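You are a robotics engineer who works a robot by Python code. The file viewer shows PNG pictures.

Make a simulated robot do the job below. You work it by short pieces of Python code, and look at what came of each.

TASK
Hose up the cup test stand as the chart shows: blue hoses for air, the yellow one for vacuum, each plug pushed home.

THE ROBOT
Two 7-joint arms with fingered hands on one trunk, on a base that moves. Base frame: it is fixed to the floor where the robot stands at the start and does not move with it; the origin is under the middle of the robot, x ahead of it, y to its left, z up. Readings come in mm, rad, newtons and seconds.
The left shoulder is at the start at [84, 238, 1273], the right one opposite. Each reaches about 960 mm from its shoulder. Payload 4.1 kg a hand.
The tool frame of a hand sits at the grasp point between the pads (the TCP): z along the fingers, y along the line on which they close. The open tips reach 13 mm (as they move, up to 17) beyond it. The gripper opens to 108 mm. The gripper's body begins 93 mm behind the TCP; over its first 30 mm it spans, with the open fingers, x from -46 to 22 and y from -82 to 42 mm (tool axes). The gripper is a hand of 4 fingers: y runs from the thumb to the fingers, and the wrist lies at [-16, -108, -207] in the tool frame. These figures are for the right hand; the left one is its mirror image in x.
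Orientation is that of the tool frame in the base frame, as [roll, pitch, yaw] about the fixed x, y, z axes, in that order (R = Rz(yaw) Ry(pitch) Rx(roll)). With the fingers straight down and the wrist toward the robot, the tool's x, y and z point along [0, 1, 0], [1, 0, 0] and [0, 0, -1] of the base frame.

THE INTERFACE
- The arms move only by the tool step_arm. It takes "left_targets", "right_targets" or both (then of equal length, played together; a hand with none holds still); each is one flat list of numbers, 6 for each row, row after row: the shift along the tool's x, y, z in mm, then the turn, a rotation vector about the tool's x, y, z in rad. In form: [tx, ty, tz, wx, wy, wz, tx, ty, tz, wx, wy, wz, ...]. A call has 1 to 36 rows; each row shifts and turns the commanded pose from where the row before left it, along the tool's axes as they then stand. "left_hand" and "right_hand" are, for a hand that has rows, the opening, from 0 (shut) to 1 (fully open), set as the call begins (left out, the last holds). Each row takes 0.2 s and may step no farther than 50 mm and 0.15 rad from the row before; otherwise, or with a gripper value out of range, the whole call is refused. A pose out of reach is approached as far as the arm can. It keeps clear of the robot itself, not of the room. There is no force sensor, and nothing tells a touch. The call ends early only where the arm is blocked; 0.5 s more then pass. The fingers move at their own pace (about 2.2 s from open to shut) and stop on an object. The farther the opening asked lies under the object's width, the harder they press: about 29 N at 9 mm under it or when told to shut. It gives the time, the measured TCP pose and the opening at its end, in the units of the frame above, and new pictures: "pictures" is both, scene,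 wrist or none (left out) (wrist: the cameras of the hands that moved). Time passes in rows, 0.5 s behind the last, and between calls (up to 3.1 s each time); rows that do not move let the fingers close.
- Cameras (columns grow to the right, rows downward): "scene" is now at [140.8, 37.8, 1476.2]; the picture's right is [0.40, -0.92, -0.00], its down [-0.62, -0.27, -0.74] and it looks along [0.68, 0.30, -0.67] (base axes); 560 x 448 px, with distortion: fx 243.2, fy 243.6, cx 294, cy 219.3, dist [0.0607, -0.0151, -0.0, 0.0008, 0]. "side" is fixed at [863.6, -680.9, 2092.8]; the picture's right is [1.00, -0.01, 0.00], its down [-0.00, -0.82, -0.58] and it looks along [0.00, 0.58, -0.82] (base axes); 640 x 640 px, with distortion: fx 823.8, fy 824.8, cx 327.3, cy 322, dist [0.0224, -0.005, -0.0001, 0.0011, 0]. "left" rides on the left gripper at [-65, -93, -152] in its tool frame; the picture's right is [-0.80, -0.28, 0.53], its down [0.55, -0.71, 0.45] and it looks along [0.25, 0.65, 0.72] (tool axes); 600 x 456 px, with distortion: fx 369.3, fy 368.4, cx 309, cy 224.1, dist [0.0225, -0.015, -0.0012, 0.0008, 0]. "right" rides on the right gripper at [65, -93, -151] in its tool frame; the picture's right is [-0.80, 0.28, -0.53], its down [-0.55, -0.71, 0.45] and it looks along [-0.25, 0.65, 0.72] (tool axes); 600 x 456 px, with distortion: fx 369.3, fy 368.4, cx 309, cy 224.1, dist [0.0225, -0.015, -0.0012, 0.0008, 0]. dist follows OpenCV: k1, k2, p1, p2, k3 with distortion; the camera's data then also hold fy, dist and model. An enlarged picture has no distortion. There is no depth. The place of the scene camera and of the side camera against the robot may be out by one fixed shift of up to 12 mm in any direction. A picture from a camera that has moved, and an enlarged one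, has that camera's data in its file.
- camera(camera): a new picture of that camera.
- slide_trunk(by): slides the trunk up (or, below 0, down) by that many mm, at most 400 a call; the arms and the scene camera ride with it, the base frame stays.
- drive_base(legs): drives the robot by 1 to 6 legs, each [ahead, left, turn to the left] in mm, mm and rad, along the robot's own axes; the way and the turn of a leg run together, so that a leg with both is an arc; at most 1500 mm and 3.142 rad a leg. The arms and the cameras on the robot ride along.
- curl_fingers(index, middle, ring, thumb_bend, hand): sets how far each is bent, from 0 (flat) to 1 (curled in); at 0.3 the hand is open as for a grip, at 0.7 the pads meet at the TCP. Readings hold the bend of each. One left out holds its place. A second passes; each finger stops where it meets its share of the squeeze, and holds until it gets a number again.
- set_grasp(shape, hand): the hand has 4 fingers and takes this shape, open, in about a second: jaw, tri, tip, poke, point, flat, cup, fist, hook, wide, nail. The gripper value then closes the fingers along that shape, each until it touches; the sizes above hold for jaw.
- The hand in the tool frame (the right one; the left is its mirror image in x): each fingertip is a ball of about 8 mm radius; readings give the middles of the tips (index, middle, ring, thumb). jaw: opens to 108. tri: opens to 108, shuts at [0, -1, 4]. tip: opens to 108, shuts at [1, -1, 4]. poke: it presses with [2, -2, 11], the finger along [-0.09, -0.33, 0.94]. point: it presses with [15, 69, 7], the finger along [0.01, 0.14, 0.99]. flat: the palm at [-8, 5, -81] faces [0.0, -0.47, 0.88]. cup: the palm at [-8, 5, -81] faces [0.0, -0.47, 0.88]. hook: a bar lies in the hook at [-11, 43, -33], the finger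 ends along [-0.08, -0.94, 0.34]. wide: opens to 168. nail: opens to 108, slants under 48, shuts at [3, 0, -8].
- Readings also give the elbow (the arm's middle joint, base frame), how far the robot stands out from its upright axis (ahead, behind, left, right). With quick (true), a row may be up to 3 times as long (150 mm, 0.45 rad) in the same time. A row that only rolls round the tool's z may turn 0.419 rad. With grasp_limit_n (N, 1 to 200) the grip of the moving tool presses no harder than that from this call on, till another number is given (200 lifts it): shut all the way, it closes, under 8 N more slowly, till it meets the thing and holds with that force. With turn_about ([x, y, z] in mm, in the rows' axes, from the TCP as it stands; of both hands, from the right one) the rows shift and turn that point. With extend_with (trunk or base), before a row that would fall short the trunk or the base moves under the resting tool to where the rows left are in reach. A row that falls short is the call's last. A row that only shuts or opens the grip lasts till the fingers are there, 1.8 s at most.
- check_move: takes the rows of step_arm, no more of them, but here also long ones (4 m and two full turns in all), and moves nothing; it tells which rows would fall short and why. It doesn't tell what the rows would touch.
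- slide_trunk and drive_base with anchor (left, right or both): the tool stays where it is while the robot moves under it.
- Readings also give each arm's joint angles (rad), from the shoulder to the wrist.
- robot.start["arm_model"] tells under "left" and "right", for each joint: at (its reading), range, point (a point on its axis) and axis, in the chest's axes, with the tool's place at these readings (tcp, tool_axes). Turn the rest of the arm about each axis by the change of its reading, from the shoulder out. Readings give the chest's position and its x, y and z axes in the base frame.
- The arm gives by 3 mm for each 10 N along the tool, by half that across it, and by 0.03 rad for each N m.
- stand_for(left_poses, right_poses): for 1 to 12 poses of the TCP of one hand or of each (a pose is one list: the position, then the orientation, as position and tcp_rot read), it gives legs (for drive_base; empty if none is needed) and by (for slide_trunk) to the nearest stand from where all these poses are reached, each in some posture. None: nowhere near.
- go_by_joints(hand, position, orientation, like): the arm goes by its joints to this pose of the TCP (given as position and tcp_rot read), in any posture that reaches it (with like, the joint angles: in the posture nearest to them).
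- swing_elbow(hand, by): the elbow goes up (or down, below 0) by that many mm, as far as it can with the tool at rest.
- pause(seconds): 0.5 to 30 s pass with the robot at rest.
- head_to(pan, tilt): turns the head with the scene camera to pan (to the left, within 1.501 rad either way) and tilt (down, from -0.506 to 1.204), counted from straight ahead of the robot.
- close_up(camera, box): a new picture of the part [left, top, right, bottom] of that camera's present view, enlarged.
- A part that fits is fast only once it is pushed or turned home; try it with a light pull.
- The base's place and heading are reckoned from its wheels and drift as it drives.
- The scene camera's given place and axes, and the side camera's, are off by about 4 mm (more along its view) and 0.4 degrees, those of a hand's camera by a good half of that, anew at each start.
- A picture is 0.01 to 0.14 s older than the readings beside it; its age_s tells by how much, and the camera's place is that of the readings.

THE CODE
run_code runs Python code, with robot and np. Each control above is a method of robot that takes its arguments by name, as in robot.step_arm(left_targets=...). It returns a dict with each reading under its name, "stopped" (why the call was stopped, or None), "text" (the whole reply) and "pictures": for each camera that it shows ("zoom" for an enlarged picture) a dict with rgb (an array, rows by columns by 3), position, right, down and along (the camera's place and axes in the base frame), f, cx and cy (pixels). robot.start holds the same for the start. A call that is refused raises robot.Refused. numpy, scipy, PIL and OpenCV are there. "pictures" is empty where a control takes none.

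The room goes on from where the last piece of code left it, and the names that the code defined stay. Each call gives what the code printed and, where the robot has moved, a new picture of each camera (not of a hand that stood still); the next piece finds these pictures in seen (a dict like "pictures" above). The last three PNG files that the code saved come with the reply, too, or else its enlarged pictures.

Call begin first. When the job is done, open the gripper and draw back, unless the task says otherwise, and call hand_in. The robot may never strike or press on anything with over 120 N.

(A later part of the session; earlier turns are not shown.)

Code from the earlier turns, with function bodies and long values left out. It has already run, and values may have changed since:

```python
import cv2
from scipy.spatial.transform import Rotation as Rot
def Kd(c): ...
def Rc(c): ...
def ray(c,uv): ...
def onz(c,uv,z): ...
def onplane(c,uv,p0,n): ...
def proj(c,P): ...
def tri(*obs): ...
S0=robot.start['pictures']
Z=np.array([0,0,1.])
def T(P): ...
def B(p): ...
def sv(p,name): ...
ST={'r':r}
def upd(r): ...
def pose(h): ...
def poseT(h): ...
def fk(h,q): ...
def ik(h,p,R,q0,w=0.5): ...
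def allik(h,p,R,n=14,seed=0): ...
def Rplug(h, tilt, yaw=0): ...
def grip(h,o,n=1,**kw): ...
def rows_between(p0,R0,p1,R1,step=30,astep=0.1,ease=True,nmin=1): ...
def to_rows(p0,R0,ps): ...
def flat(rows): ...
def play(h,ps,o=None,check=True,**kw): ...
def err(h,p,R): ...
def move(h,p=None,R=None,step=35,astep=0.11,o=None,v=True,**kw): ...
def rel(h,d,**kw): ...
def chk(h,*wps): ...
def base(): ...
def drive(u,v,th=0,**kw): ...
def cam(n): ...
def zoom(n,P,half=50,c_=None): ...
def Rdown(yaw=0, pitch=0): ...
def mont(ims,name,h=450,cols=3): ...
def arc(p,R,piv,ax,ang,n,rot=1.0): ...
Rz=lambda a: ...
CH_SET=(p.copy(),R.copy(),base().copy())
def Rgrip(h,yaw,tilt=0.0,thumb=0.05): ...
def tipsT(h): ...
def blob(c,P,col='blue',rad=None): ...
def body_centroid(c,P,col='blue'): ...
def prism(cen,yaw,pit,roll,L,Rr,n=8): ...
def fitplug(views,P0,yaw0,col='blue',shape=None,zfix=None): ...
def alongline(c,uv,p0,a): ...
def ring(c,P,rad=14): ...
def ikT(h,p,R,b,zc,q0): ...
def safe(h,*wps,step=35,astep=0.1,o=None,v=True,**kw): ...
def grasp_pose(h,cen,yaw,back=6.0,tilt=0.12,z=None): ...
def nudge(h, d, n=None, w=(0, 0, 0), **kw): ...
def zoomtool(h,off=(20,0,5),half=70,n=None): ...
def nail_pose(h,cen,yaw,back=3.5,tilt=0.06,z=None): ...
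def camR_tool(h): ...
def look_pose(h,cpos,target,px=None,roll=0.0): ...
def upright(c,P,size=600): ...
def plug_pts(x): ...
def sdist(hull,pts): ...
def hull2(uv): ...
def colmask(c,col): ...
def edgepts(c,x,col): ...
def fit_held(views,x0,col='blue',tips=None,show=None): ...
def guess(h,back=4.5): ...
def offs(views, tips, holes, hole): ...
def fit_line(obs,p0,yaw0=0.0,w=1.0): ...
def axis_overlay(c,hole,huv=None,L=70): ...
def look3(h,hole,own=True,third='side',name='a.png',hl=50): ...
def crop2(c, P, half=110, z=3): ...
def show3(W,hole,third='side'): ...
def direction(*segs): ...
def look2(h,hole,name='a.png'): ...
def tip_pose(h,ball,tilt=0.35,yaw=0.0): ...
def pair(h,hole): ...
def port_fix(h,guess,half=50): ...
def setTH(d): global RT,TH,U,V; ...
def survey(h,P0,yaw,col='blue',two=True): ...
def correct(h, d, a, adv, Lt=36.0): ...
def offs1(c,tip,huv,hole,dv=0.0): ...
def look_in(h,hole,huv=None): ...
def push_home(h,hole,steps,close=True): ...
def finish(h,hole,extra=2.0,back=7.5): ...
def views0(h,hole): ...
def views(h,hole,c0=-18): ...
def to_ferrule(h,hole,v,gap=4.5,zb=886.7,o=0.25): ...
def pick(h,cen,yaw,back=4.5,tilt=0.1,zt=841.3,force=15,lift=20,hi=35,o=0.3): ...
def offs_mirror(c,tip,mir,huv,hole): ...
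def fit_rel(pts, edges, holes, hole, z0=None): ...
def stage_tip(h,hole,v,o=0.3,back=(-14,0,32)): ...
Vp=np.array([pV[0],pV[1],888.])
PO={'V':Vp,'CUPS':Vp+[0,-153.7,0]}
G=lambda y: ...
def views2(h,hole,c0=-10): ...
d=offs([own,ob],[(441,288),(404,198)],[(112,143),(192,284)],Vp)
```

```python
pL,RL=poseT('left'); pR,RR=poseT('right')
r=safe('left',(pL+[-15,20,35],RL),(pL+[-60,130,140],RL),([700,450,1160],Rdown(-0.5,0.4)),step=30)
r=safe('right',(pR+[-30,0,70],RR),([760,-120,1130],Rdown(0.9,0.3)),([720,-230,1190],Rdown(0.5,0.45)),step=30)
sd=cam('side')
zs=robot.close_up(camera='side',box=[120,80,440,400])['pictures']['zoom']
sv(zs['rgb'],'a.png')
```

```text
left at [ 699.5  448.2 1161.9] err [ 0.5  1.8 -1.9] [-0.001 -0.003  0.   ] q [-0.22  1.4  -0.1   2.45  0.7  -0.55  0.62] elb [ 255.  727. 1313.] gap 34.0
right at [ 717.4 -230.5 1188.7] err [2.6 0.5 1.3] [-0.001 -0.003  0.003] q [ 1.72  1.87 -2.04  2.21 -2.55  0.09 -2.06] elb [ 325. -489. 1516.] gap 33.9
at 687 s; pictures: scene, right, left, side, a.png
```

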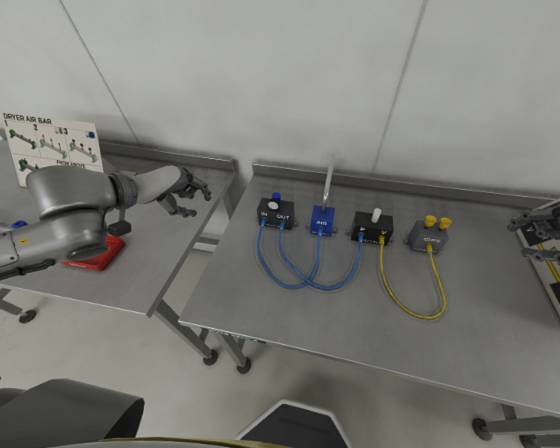

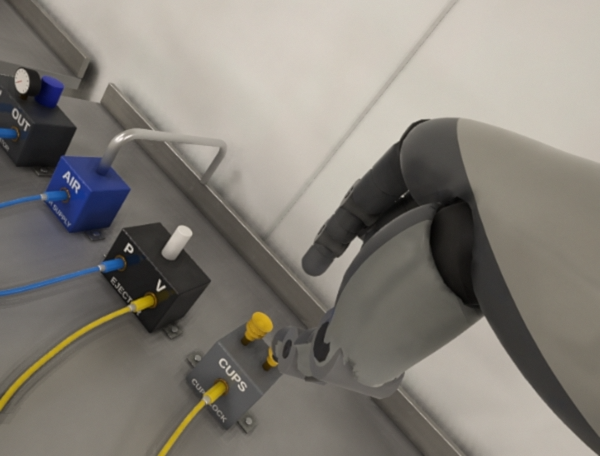

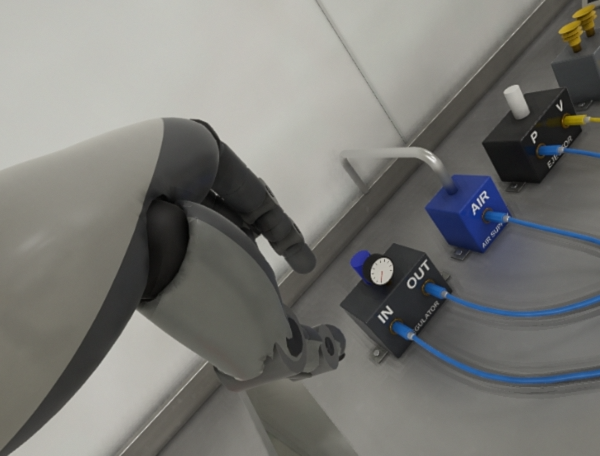

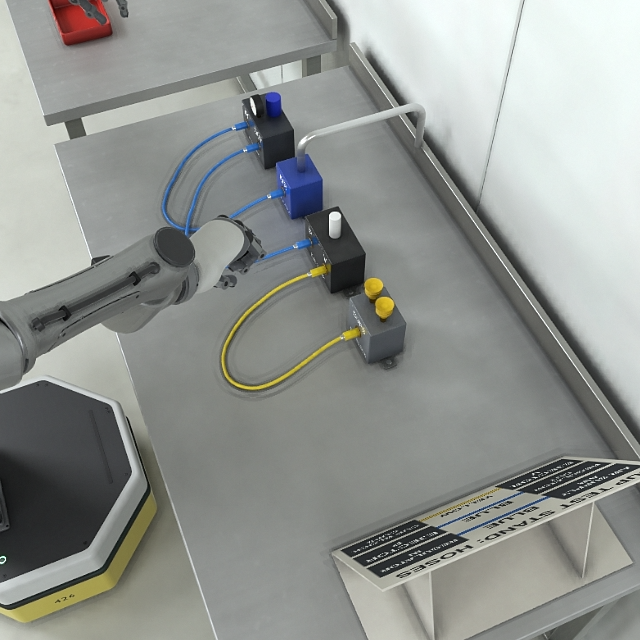

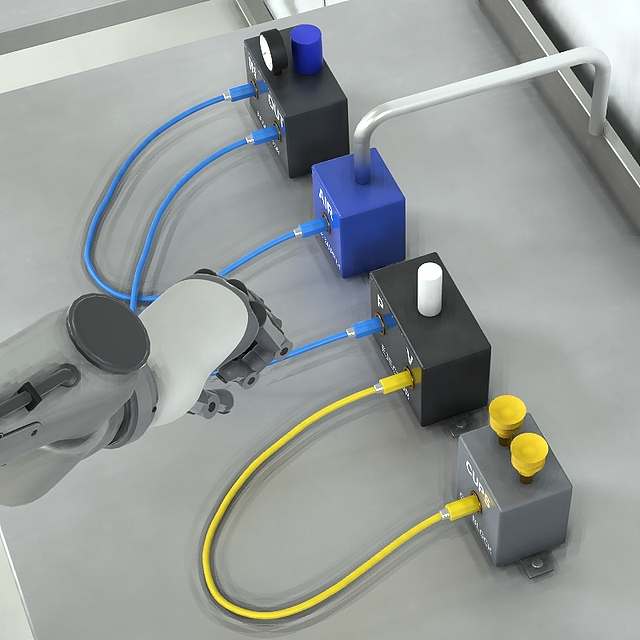

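```python
S=S0['side']
# table-aligned frame of the fixed side camera, from the start picture
pIN=onz(sd,(120+256/2,80+91/2),888); pC=onz(sd,(120+478/2,80+504/2),888); pVs=onz(sd,(120+411/2,80+378/2),888)
vv=(pIN-pC); vv/=np.linalg.norm(vv); uu=np.array([vv[1],-vv[0],0]); RS=np.array([uu,vv,Z]).T
print('side TH',np.arctan2(uu[1],uu[0]),np.linalg.norm(pIN-pC))
def TS(p): return RS.T@(np.array(p)-pVs)*[1,1,0]+[920,-55,p[2]]
def BS(q): q=np.array(q,float); return RS@np.array([q[0]-920,q[1]+55,0])+[pVs[0],pVs[1],q[2]]
print(TS(pIN),TS(pC))
for n,px,z_ in [('rearR',(336,345),843),('frontR',(236,378),843),('topR',(313,258),1105),('topL',(225,94),1105),('frontL',(168,216),843),('edge1',(100,290),841),('edge2',(160,470),841),('edge3',(205,605),841)]:
    print(n,TS(onz(S,px,z_)).round(0))
# top view from the scene camera (odometry) and the side camera
def topview(c_,f_,z_=845,u0=450,u1=1000,v0=480,v1=-420,s=1.2):
    us=np.arange(u1,u0,-1/s); vs=np.arange(v0,v1,-1/s); VV,UU=np.meshgrid(vs,us)
    P=np.stack([UU.ravel(),VV.ravel(),np.full(UU.size,z_)],1)
    o=f_(np.array([0,0,0.])); M=np.array([f_(e)-o for e in np.eye(3)]).T
    uv=proj(c_,P@M.T+o).astype(np.float32).reshape(UU.shape+(2,))
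    im=cv2.remap(np.ascontiguousarray(c_['rgb']),uv[...,0],uv[...,1],cv2.INTER_CUBIC)
    for u in range(500,1001,100): cv2.line(im,(0,int((u1-u)*s)),(im.shape[1],int((u1-u)*s)),(255,0,0),1); cv2.putText(im,str(u),(0,int((u1-u)*s)+12),0,0.45,(255,0,0))
    for v in range(-400,481,100): cv2.line(im,(int((v0-v)*s),0),(int((v0-v)*s),im.shape[0]),(255,0,0),1); cv2.putText(im,str(v),(int((v0-v)*s)+2,im.shape[0]-4),0,0.45,(255,0,0))
    return im
sv(topview(cam('scene'),B),'a.png'); sv(topview(sd,BS),'b.png'); sv(topview(S,BS,z_=843),'c.png')
```

```text
side TH 0.3933856891443219 585.2521155418483
[919.324 374.813 888.   ] [ 919.324 -210.439  888.   ]
rearR [ 882. -193.  843.]
frontR [ 691. -188.  843.]
topR [ 843. -189. 1105.]
topL [ 841.  231. 1105.]
frontL [691. 231. 843.]
edge1 [517. 100. 841.]
edge2 [ 518. -306.  841.]
edge3 [ 519. -544.  841.]
at 687 s; pictures: a.png, b.png, c.png
```

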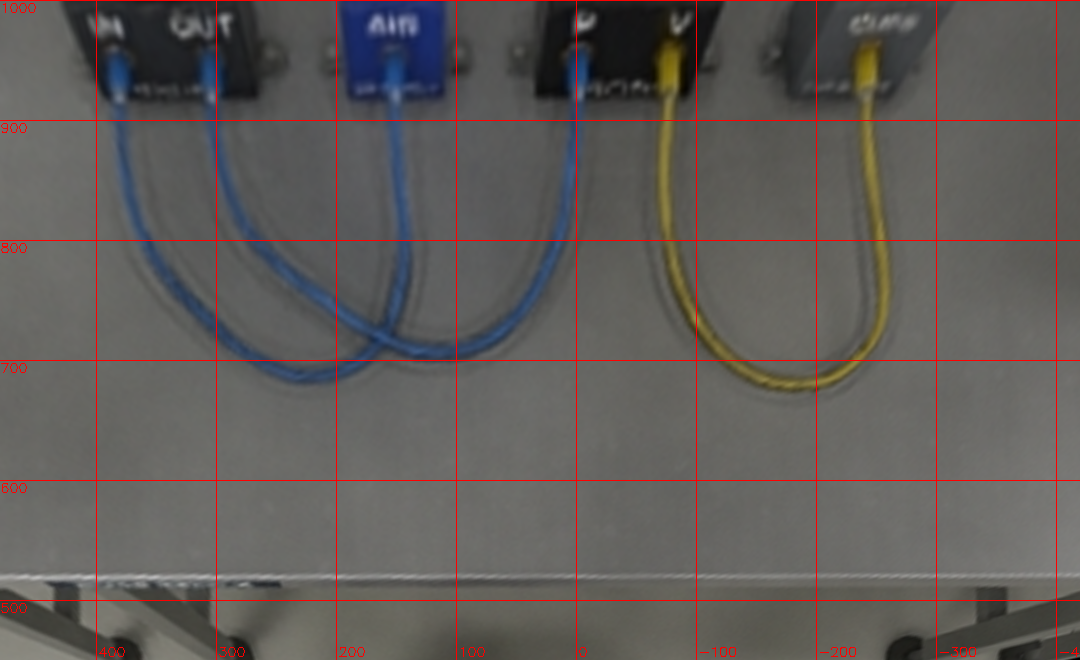

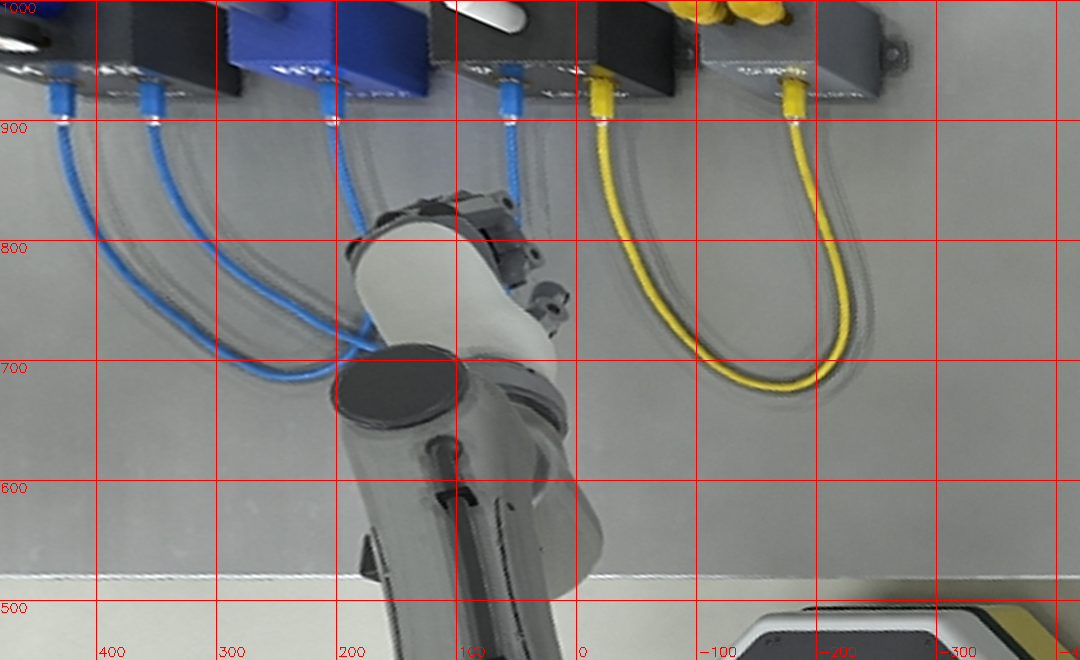

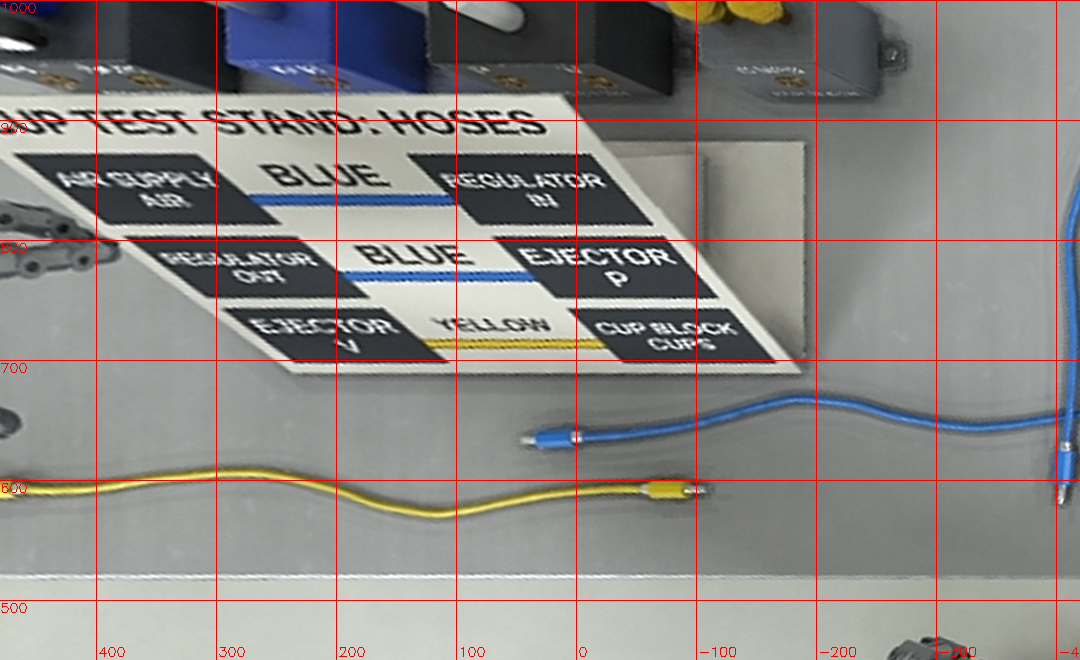

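```python
z1=robot.close_up(camera='side',box=[320,500,440,620])['pictures']['zoom']
z2=robot.close_up(camera='side',box=[520,430,640,550])['pictures']['zoom']
mont([z1,z2],'a.png',h=640)
for n,px,z_ in [('frontR',(331,552),843),('frontL',(563,457),843),('topR',(381,591),1105),('rearL',(634,562),843)]:
    print(n,TS(onz(sd,px,z_)).round(0))
print(CH_SET, ST['r']['chest position'], ST['r']['trunk travel left (down, up)'])
```

```text
frontR [ 724. -544.  843.]
frontL [1142. -544.  843.]
topR [ 723. -696. 1105.]
rearL [1147. -737.  843.]
(array([ 919.23 , -677.853, 1075.4  ]), array([[ 1.   ,  0.003,  0.006],
       [ 0.001, -0.956,  0.294],
       [ 0.007, -0.294, -0.956]]), array([ 189.123, -321.639,   -0.001])) [139.1, 186.6, 1386.8] [-894.0, 46.0]
at 687 s; pictures: a.png
```

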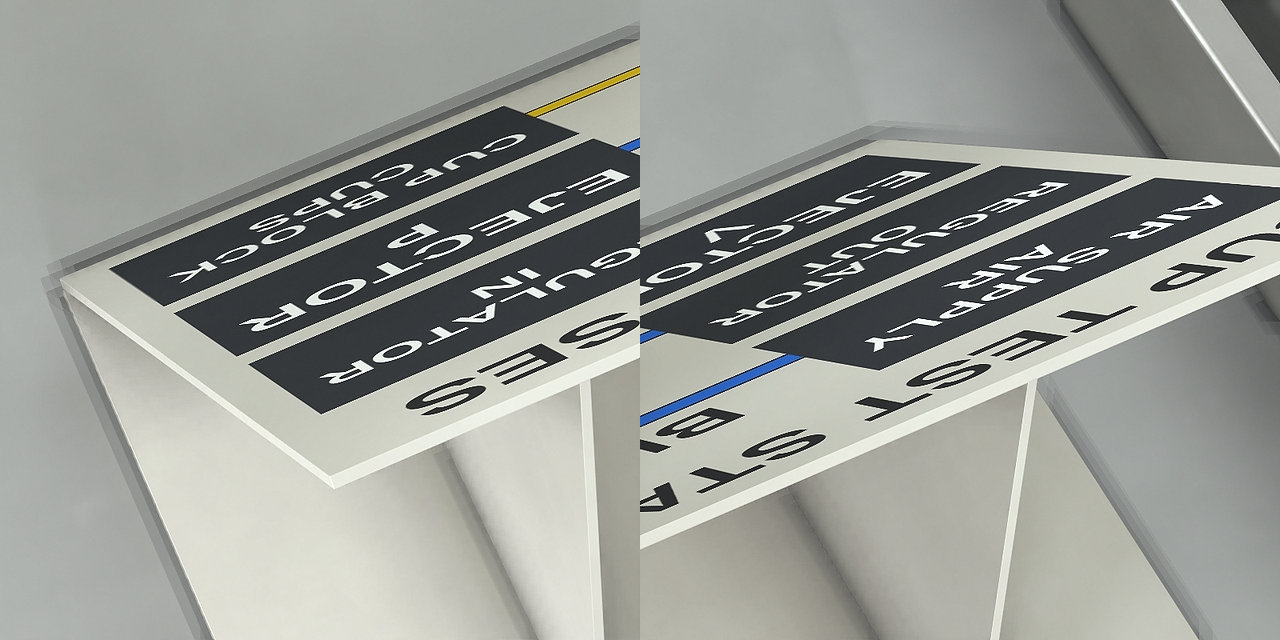

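```python
r=safe('right',([740,-200,1240],Rdown(0.3,0.4)),step=30)
r=drive(200,-322,0)
cl=cam('left'); print(proj(cl,B(Vp)),proj(cl,B(PO['CUPS'])))
sv(topview(cam('scene'),B,v0=300,v1=-800,u1=1200,s=0.9),'a.png')
```

```text
right at [ 739.6 -200.6 1241.5] err [ 0.4  0.6 -1.5] [ 0.001  0.002 -0.003] q [ 1.75  1.81 -1.83  2.3  -2.36  0.48 -2.  ] elb [ 355. -484. 1525.] gap 33.9
base [ 196.924 -330.081    0.011] out [573.0, 289.0, 694.0, 678.0]
[[394.101 326.915]] [[460.596 246.725]]
at 692 s; pictures: scene, right, left, side, a.png
```

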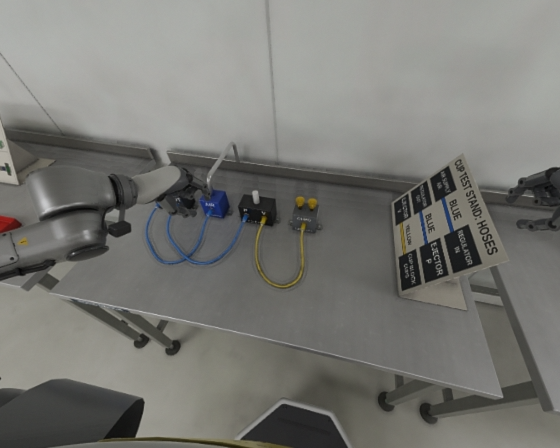

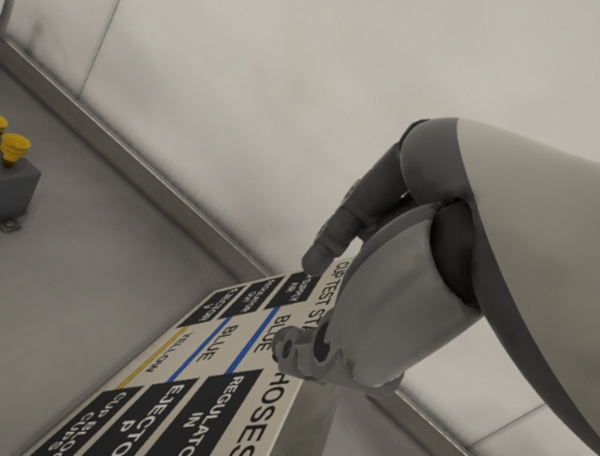

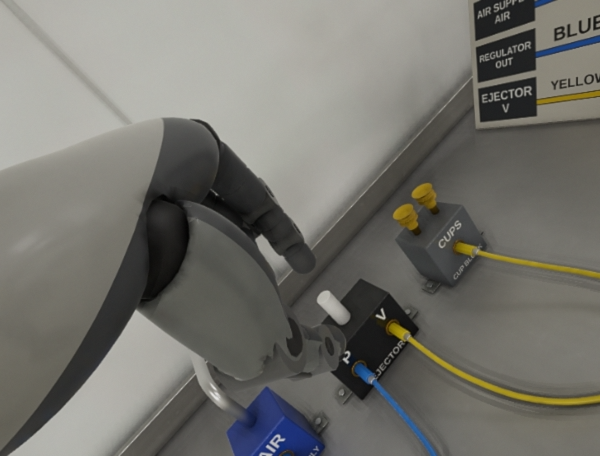

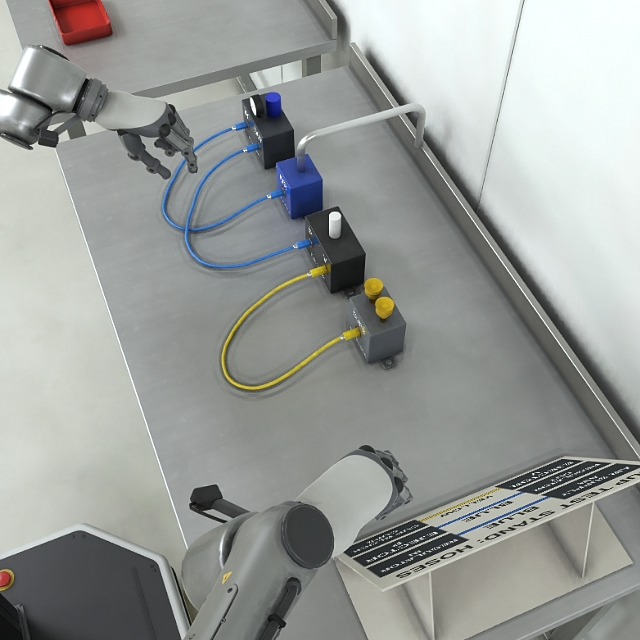

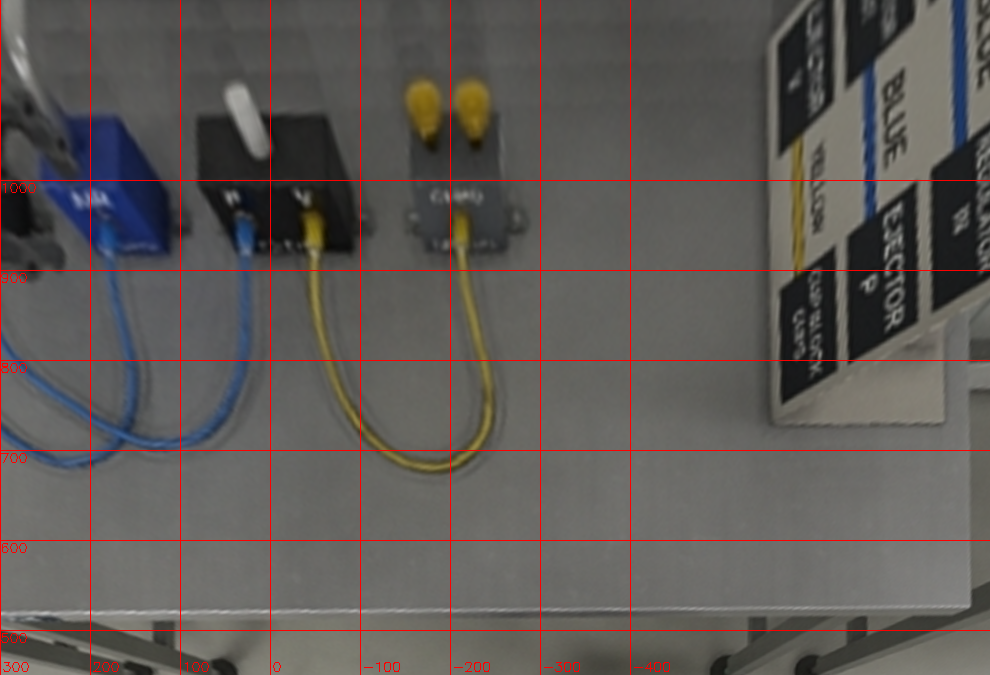

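```python
r=upd(robot.set_grasp(shape='tri',hand='right')); r=grip('right',0.6,grasp_limit_n=200)
RC=Rz(-1.565)@Rdown(0,-0.3); PC=np.array([937,-680,1076.])
up=-RC[:,2]
chk('right',([860,-690,1230],Rz(-0.7)@Rdown(0,0.0)),(PC+up*110,RC),(PC,RC))
print(PC+up*110, ST['r']['right_joint angles'])
print(robot.start['arm_model']['right']['range'])
```

```text
every row is in reach
right fingertips at the last pose, as now bent (base frame): [[1160.0, -247.0, 1059.0], [1143.0, -255.0, 1060.0], [1116.0, -239.0, 1136.0], [1116.0, -184.0, 1085.0]]
[ 937.188 -712.507 1181.087] [1.747, 1.808, -1.827, 2.295, -2.36, 0.48, -2.002]
[[-1.15192, 2.96706], [-0.40143, 2.56563], [-2.56563, 2.56563], [0.03491, 2.51327], [-2.86234, 2.86234], [-2.00713, 2.00713], [-3.00197, 3.00197]]
at 694 s; pictures: scene, right, side
```

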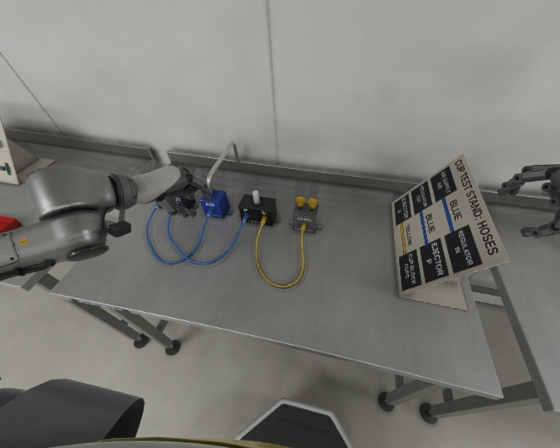

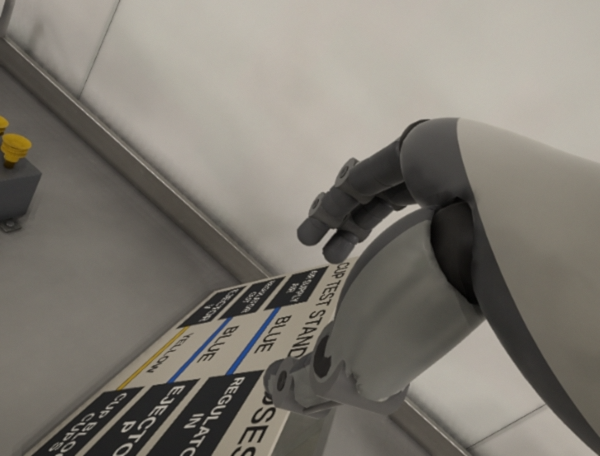

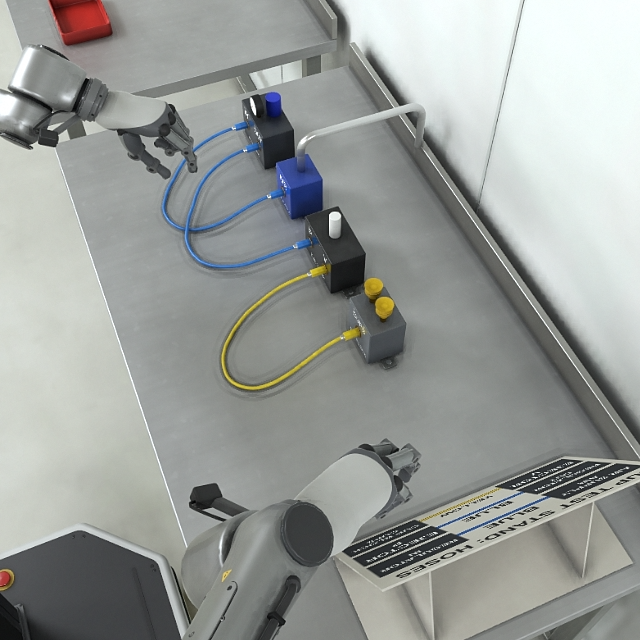

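```python
r=safe('right',([860,-690,1230],Rz(-0.7)@Rdown(0,0.0)),(PC+up*110,RC),(PC+up*75,RC),step=30)
cr=cam('right'); im=cr['rgb'].copy()
def drawpts(im,c_,P,col=(255,0,0)):
    for uv in proj(c_,np.array([B(p) for p in P])):
        if np.all(np.abs(uv)<3000): cv2.circle(im,(int(round(uv[0])),int(round(uv[1]))),2,col,-1)
drawpts(im,cr,[[u,-698,1105] for u in range(727,1148,21)]+[[u,-546,843] for u in range(727,1148,21)]+[[1147,-546-152*k,843+262*k] for k in np.linspace(0,1,11)])
sv(cv2.resize(im,None,fx=2,fy=2,interpolation=cv2.INTER_CUBIC),'a.png')
```

```text
right at [ 936.5 -703.  1146.6] err [0.7 0.8 1.1] [-0.005 -0.003  0.001] q [ 1.55  0.99 -1.74  0.97 -1.52  1.43 -1.28] elb [ 615. -765. 1461.] gap 65.0
at 700 s; pictures: scene, right, side, a.png
```

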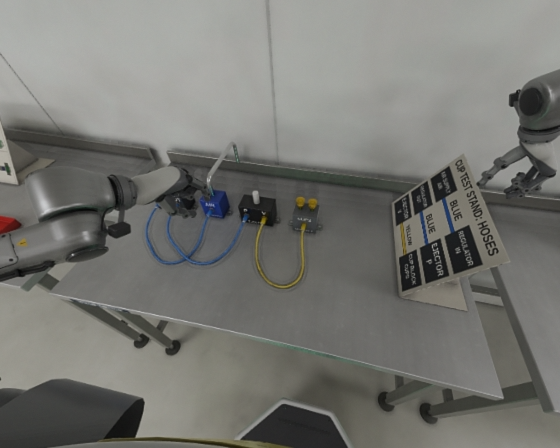

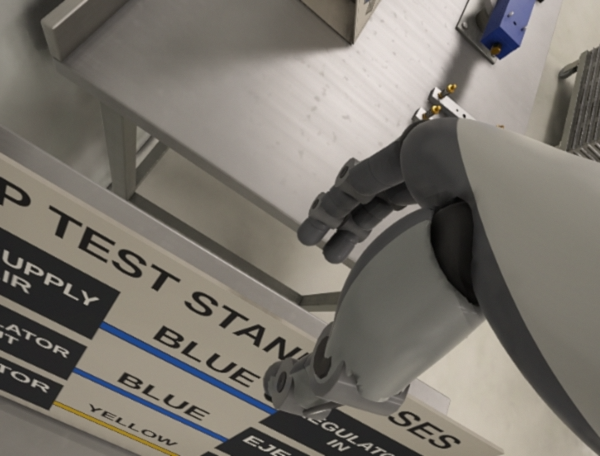

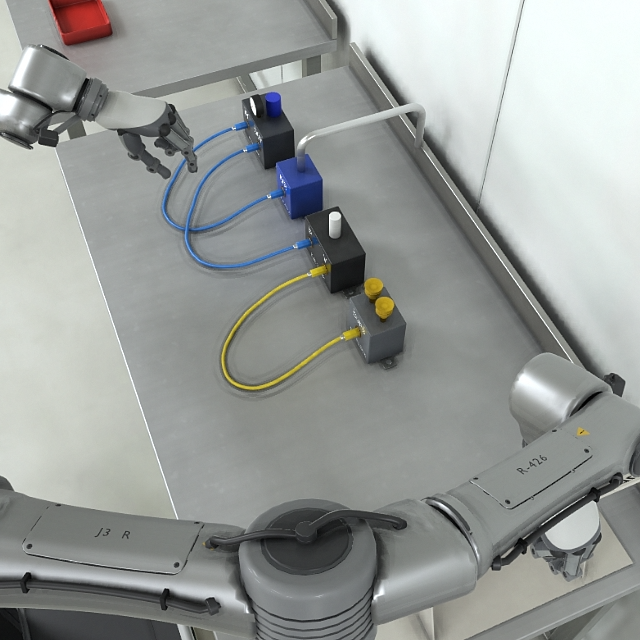

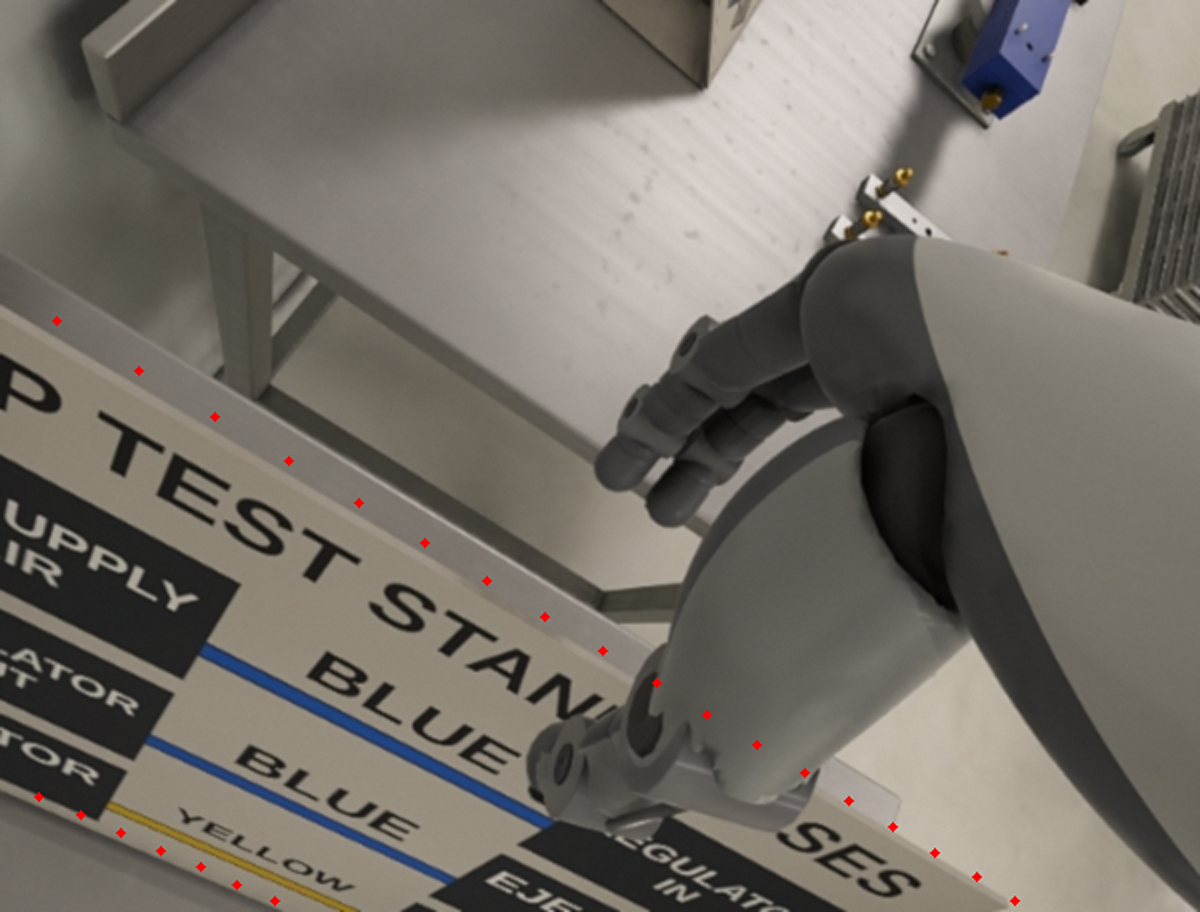

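```python
for px in [(0,160),(250,298),(502,453)]: print(T(onz(cr,px,1105)).round(1))
for px in [(0,398),(117,455)]: print(T(onz(cr,px,842)).round(1))
PC=np.array([937,-677,1076.]); RC=Rz(-1.565)@Rdown(0,-0.3)
r=safe('right',(PC+up*30,RC),(PC,RC),step=12)
i0=cam('right')['rgb']
r=grip('right',0.0,grasp_limit_n=200); r=upd(robot.pause(seconds=0.8))
print(r['right_finger_gap'],r['right_fingertips'],poseT('right')[0])
sv(np.hstack([i0,cam('right')['rgb']]),'a.png')
```

```text
[1092.4 -691.3 1105. ]
[ 951.9 -696.2 1105. ]
[ 731.2 -694.3 1105. ]
[1056.  -539.6  842. ]
[ 930.9 -534.8  842. ]
right at [ 939.  -675.4 1075.9] err [-2.  -1.6  0.1] [0.004 0.    0.001] q [ 1.47  0.9  -1.74  0.95 -1.55  1.35 -1.2 ] elb [ 627. -749. 1425.] gap 65.0
0.2 [[9.4, 3.7, 4.7], [-10.1, 3.7, 4.0], [-26.3, -5.8, -69.2], [1.7, -8.6, 2.8]] [ 939.378 -676.985 1075.4  ]
at 706 s; pictures: scene, right, side, a.png
```

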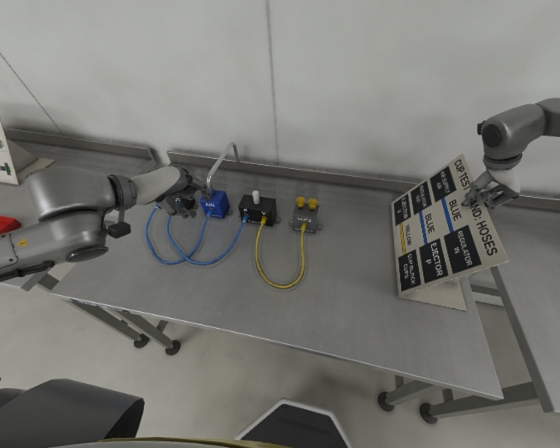

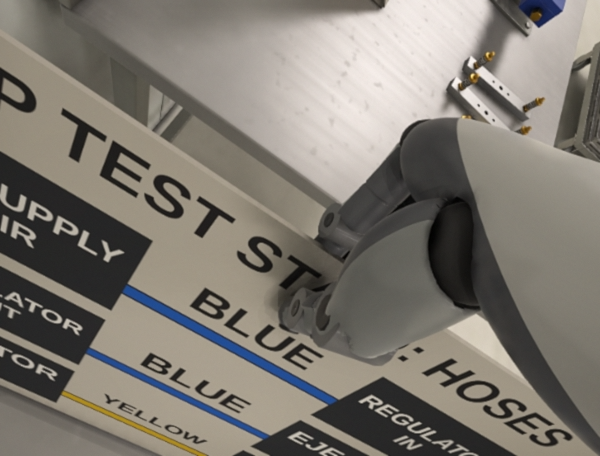

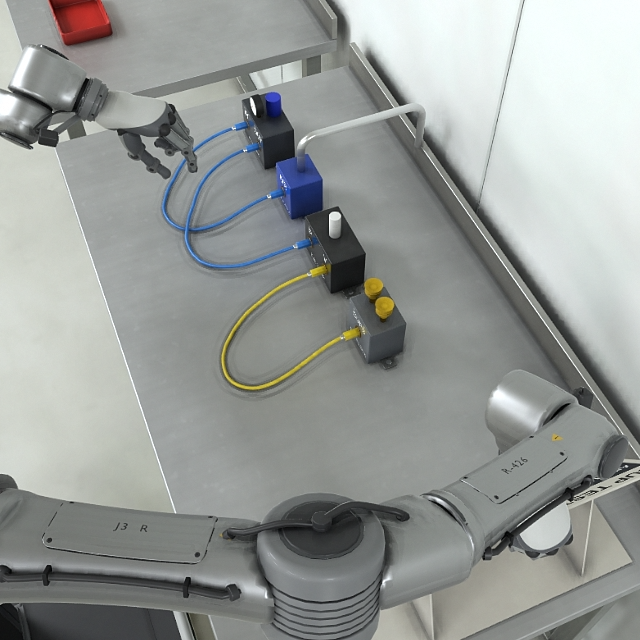

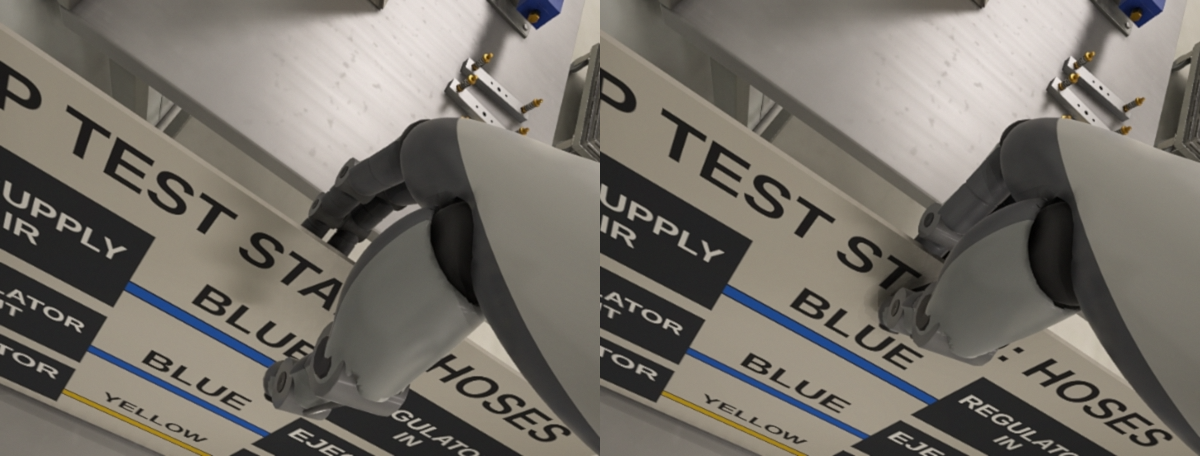

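```python
p,R=poseT('right'); G0=(p.copy(),R.copy()); piv=np.array([939,-541.5,841.])
ps=arc(p,R,piv,np.array([-1.,0,0]),0.205,10)
r=play('right',ps); print(poseT('right')[0],ps[-1][0])
G1=poseT('right')
i0=cam('right')['rgb']
print(nudge('right',[0,0,35],n=7)); r=upd(robot.pause(seconds=1.0))
print(r['right_finger_gap'],r['right_fingertips'],r['right_joint angles'])
sv(np.hstack([i0,cam('right')['rgb']]),'a.png')
```

```text
[ 938.03  -623.784 1100.4  ] [ 939.378 -626.432 1098.072]
[ 935.92  -625.224 1135.1  ]
0.2 [[10.7, 2.8, 5.2], [-8.9, 3.6, 4.3], [-27.5, -3.9, -71.4], [1.7, -8.6, 2.8]] [1.635, 0.796, -1.841, 1.019, -1.618, 1.522, -1.037]
at 711 s; pictures: scene, right, side, a.png
```

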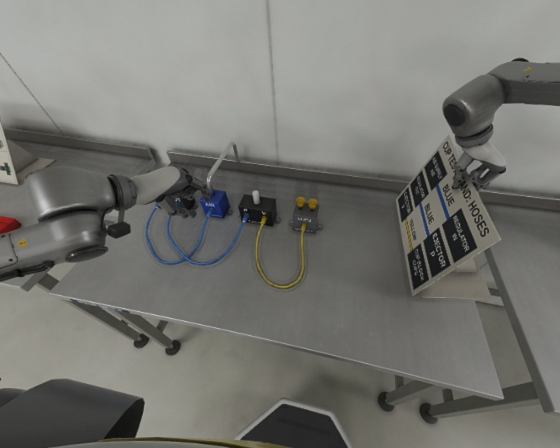

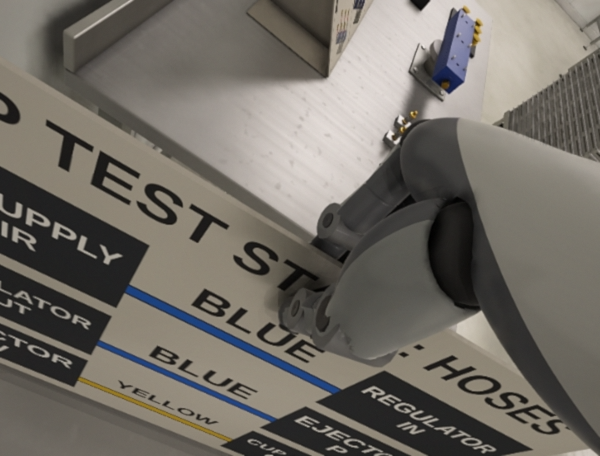

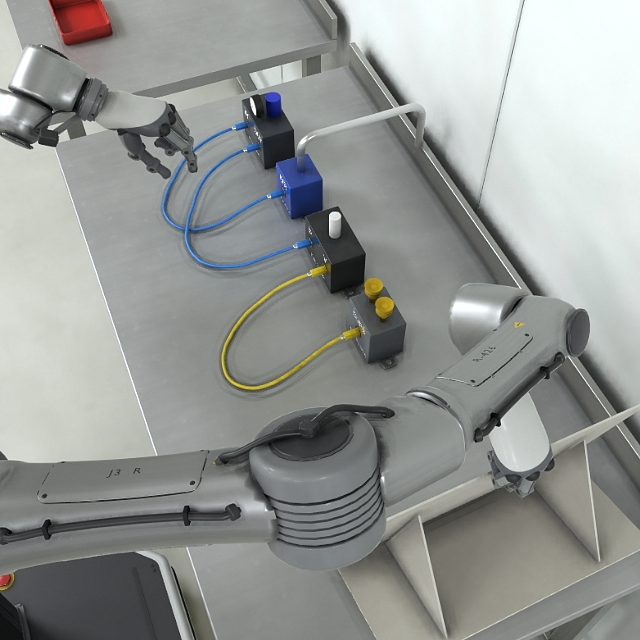

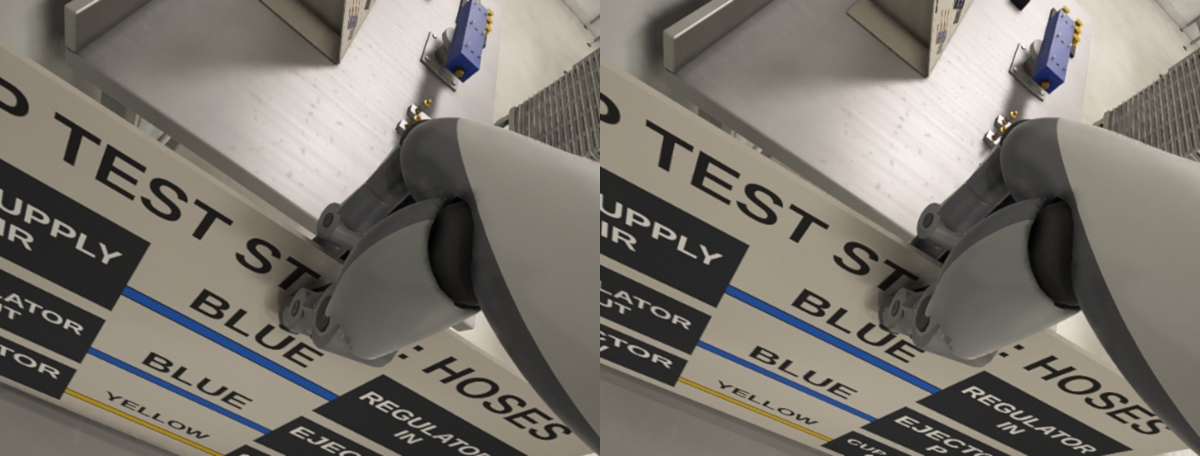

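```python
p,R=poseT('right')
Rh=Rz(1.565)@R
print(Rot.from_matrix(Rh@Rdown(0,-0.095).T).as_rotvec())
r=safe('right',([860,-610,1150],Rz(-1.1)@Rh),([780,-590,1150],Rz(-0.55)@Rh),([745,-570,1150],Rh),step=14,astep=0.05)
r=upd(robot.pause(seconds=1.0)); print(r['right_fingertips'],r['stands out'])
```

```text
[ 0.    -0.004  0.001]
right at [ 744.9 -569.8 1150.7] err [ 0.1 -0.2 -0.7] [-0.006 -0.004 -0.001] q [ 1.76  1.32 -1.89  2.09 -2.    0.9  -1.8 ] elb [ 523. -843. 1537.] gap 0.2
[[10.7, 2.8, 5.2], [-10.2, 4.0, 4.2], [-27.5, -3.9, -71.4], [1.7, -8.6, 2.8]] [595.0, 289.0, 695.0, 602.0]
at 721 s; pictures: scene, right, side
```

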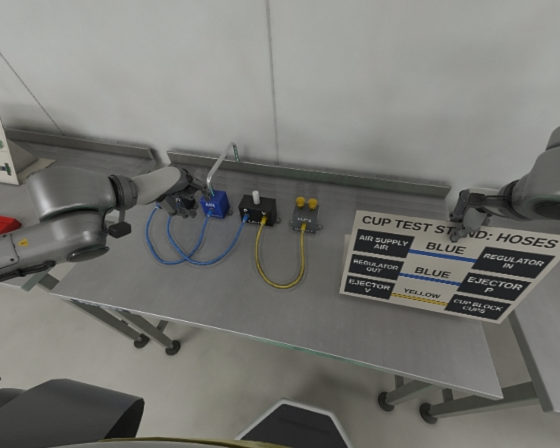

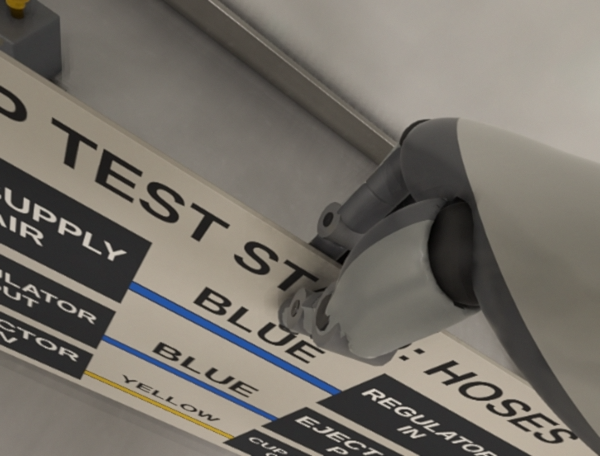

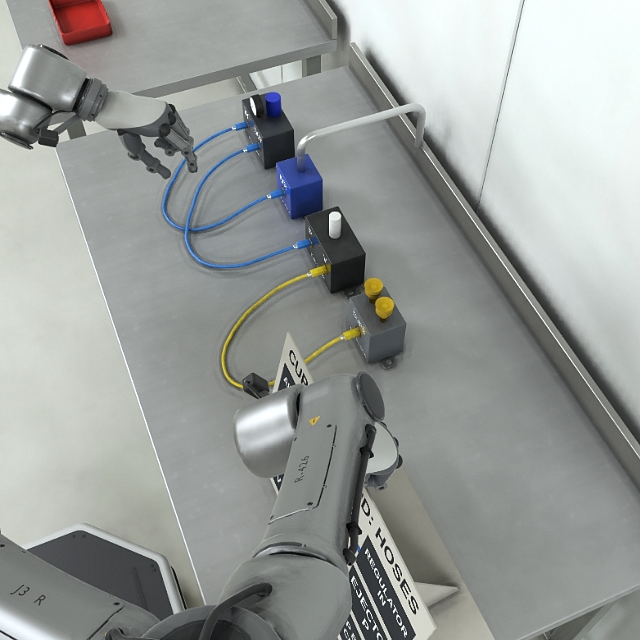

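```python
hp=ST['r']['head pan, tilt']; print(hp)
a=upd(robot.head_to(pan=1.5,tilt=0.9))['pictures']['scene']['rgb']
b=upd(robot.head_to(pan=-1.5,tilt=0.9))['pictures']['scene']['rgb']
r=upd(robot.head_to(pan=hp[0],tilt=hp[1]))
sv(np.hstack([a,b]),'a.png')
```

```text
[0.201, 0.85]
at 728 s; pictures: scene, side, a.png
```

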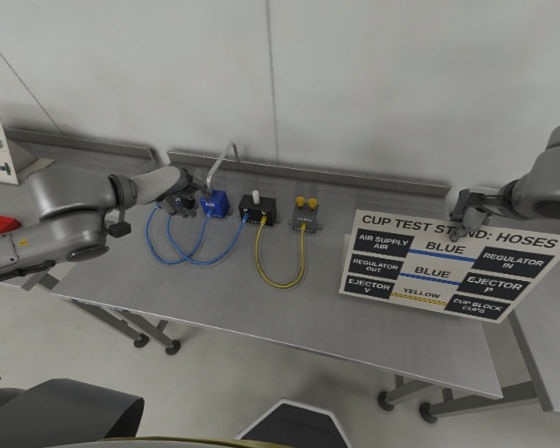

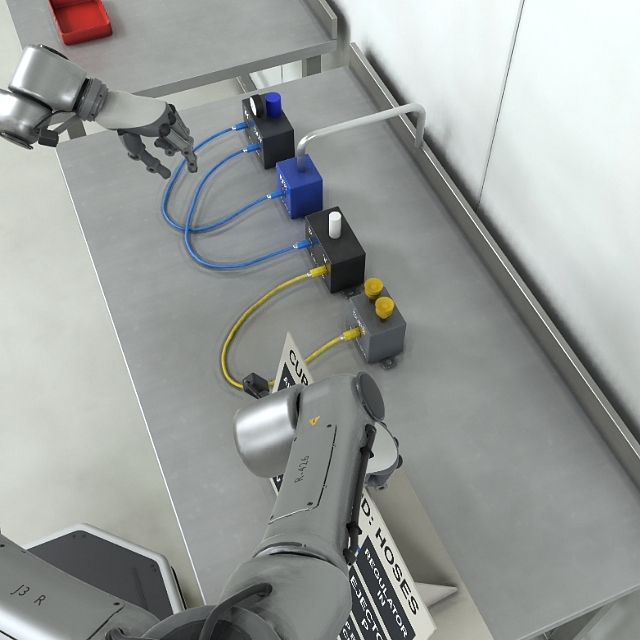

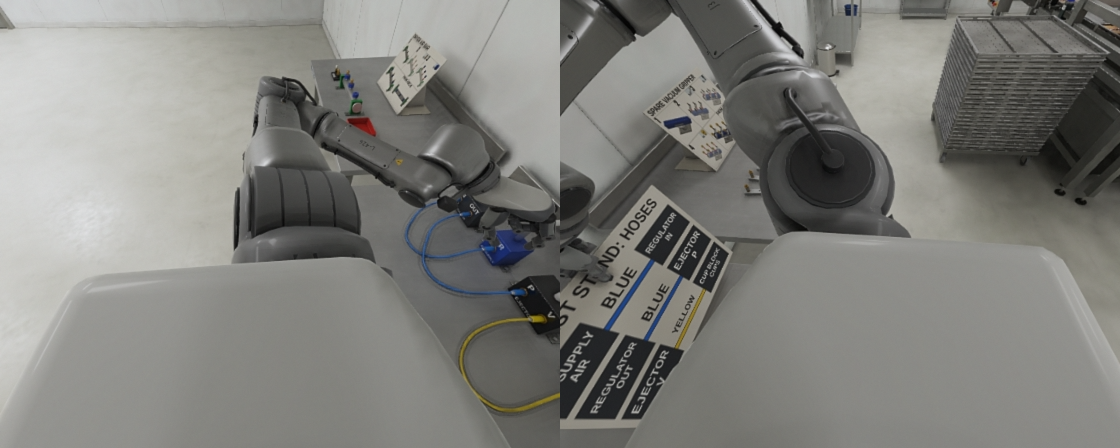

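```python
r=drive(47,-300,0.011)
print(r['right_fingertips'],poseT('right')[0]); i0=cam('right')['rgb']
r=drive(47,225,0.011); r=upd(robot.pause(seconds=1.0))
print(r['right_fingertips'],poseT('right')[0])
sv(np.hstack([i0,cam('right')['rgb']]),'a.png')
```

```text
base [  56.308 -297.855    0.022] out [594.0, 289.0, 696.0, 601.0]
[[10.7, 2.8, 5.2], [-10.2, 4.0, 4.2], [-27.5, -3.9, -71.4], [1.7, -8.6, 2.8]] [ 598.954 -538.072 1151.3  ]
base [ 50.328 231.306   0.012] out [595.0, 289.0, 695.0, 602.0]
[[10.7, 2.8, 5.2], [-8.9, 4.4, 4.1], [-27.5, -3.9, -71.4], [1.7, -8.6, 2.8]] [ 591.556  -14.762 1150.7  ]
at 735 s; pictures: scene, right, left, side, a.png
```

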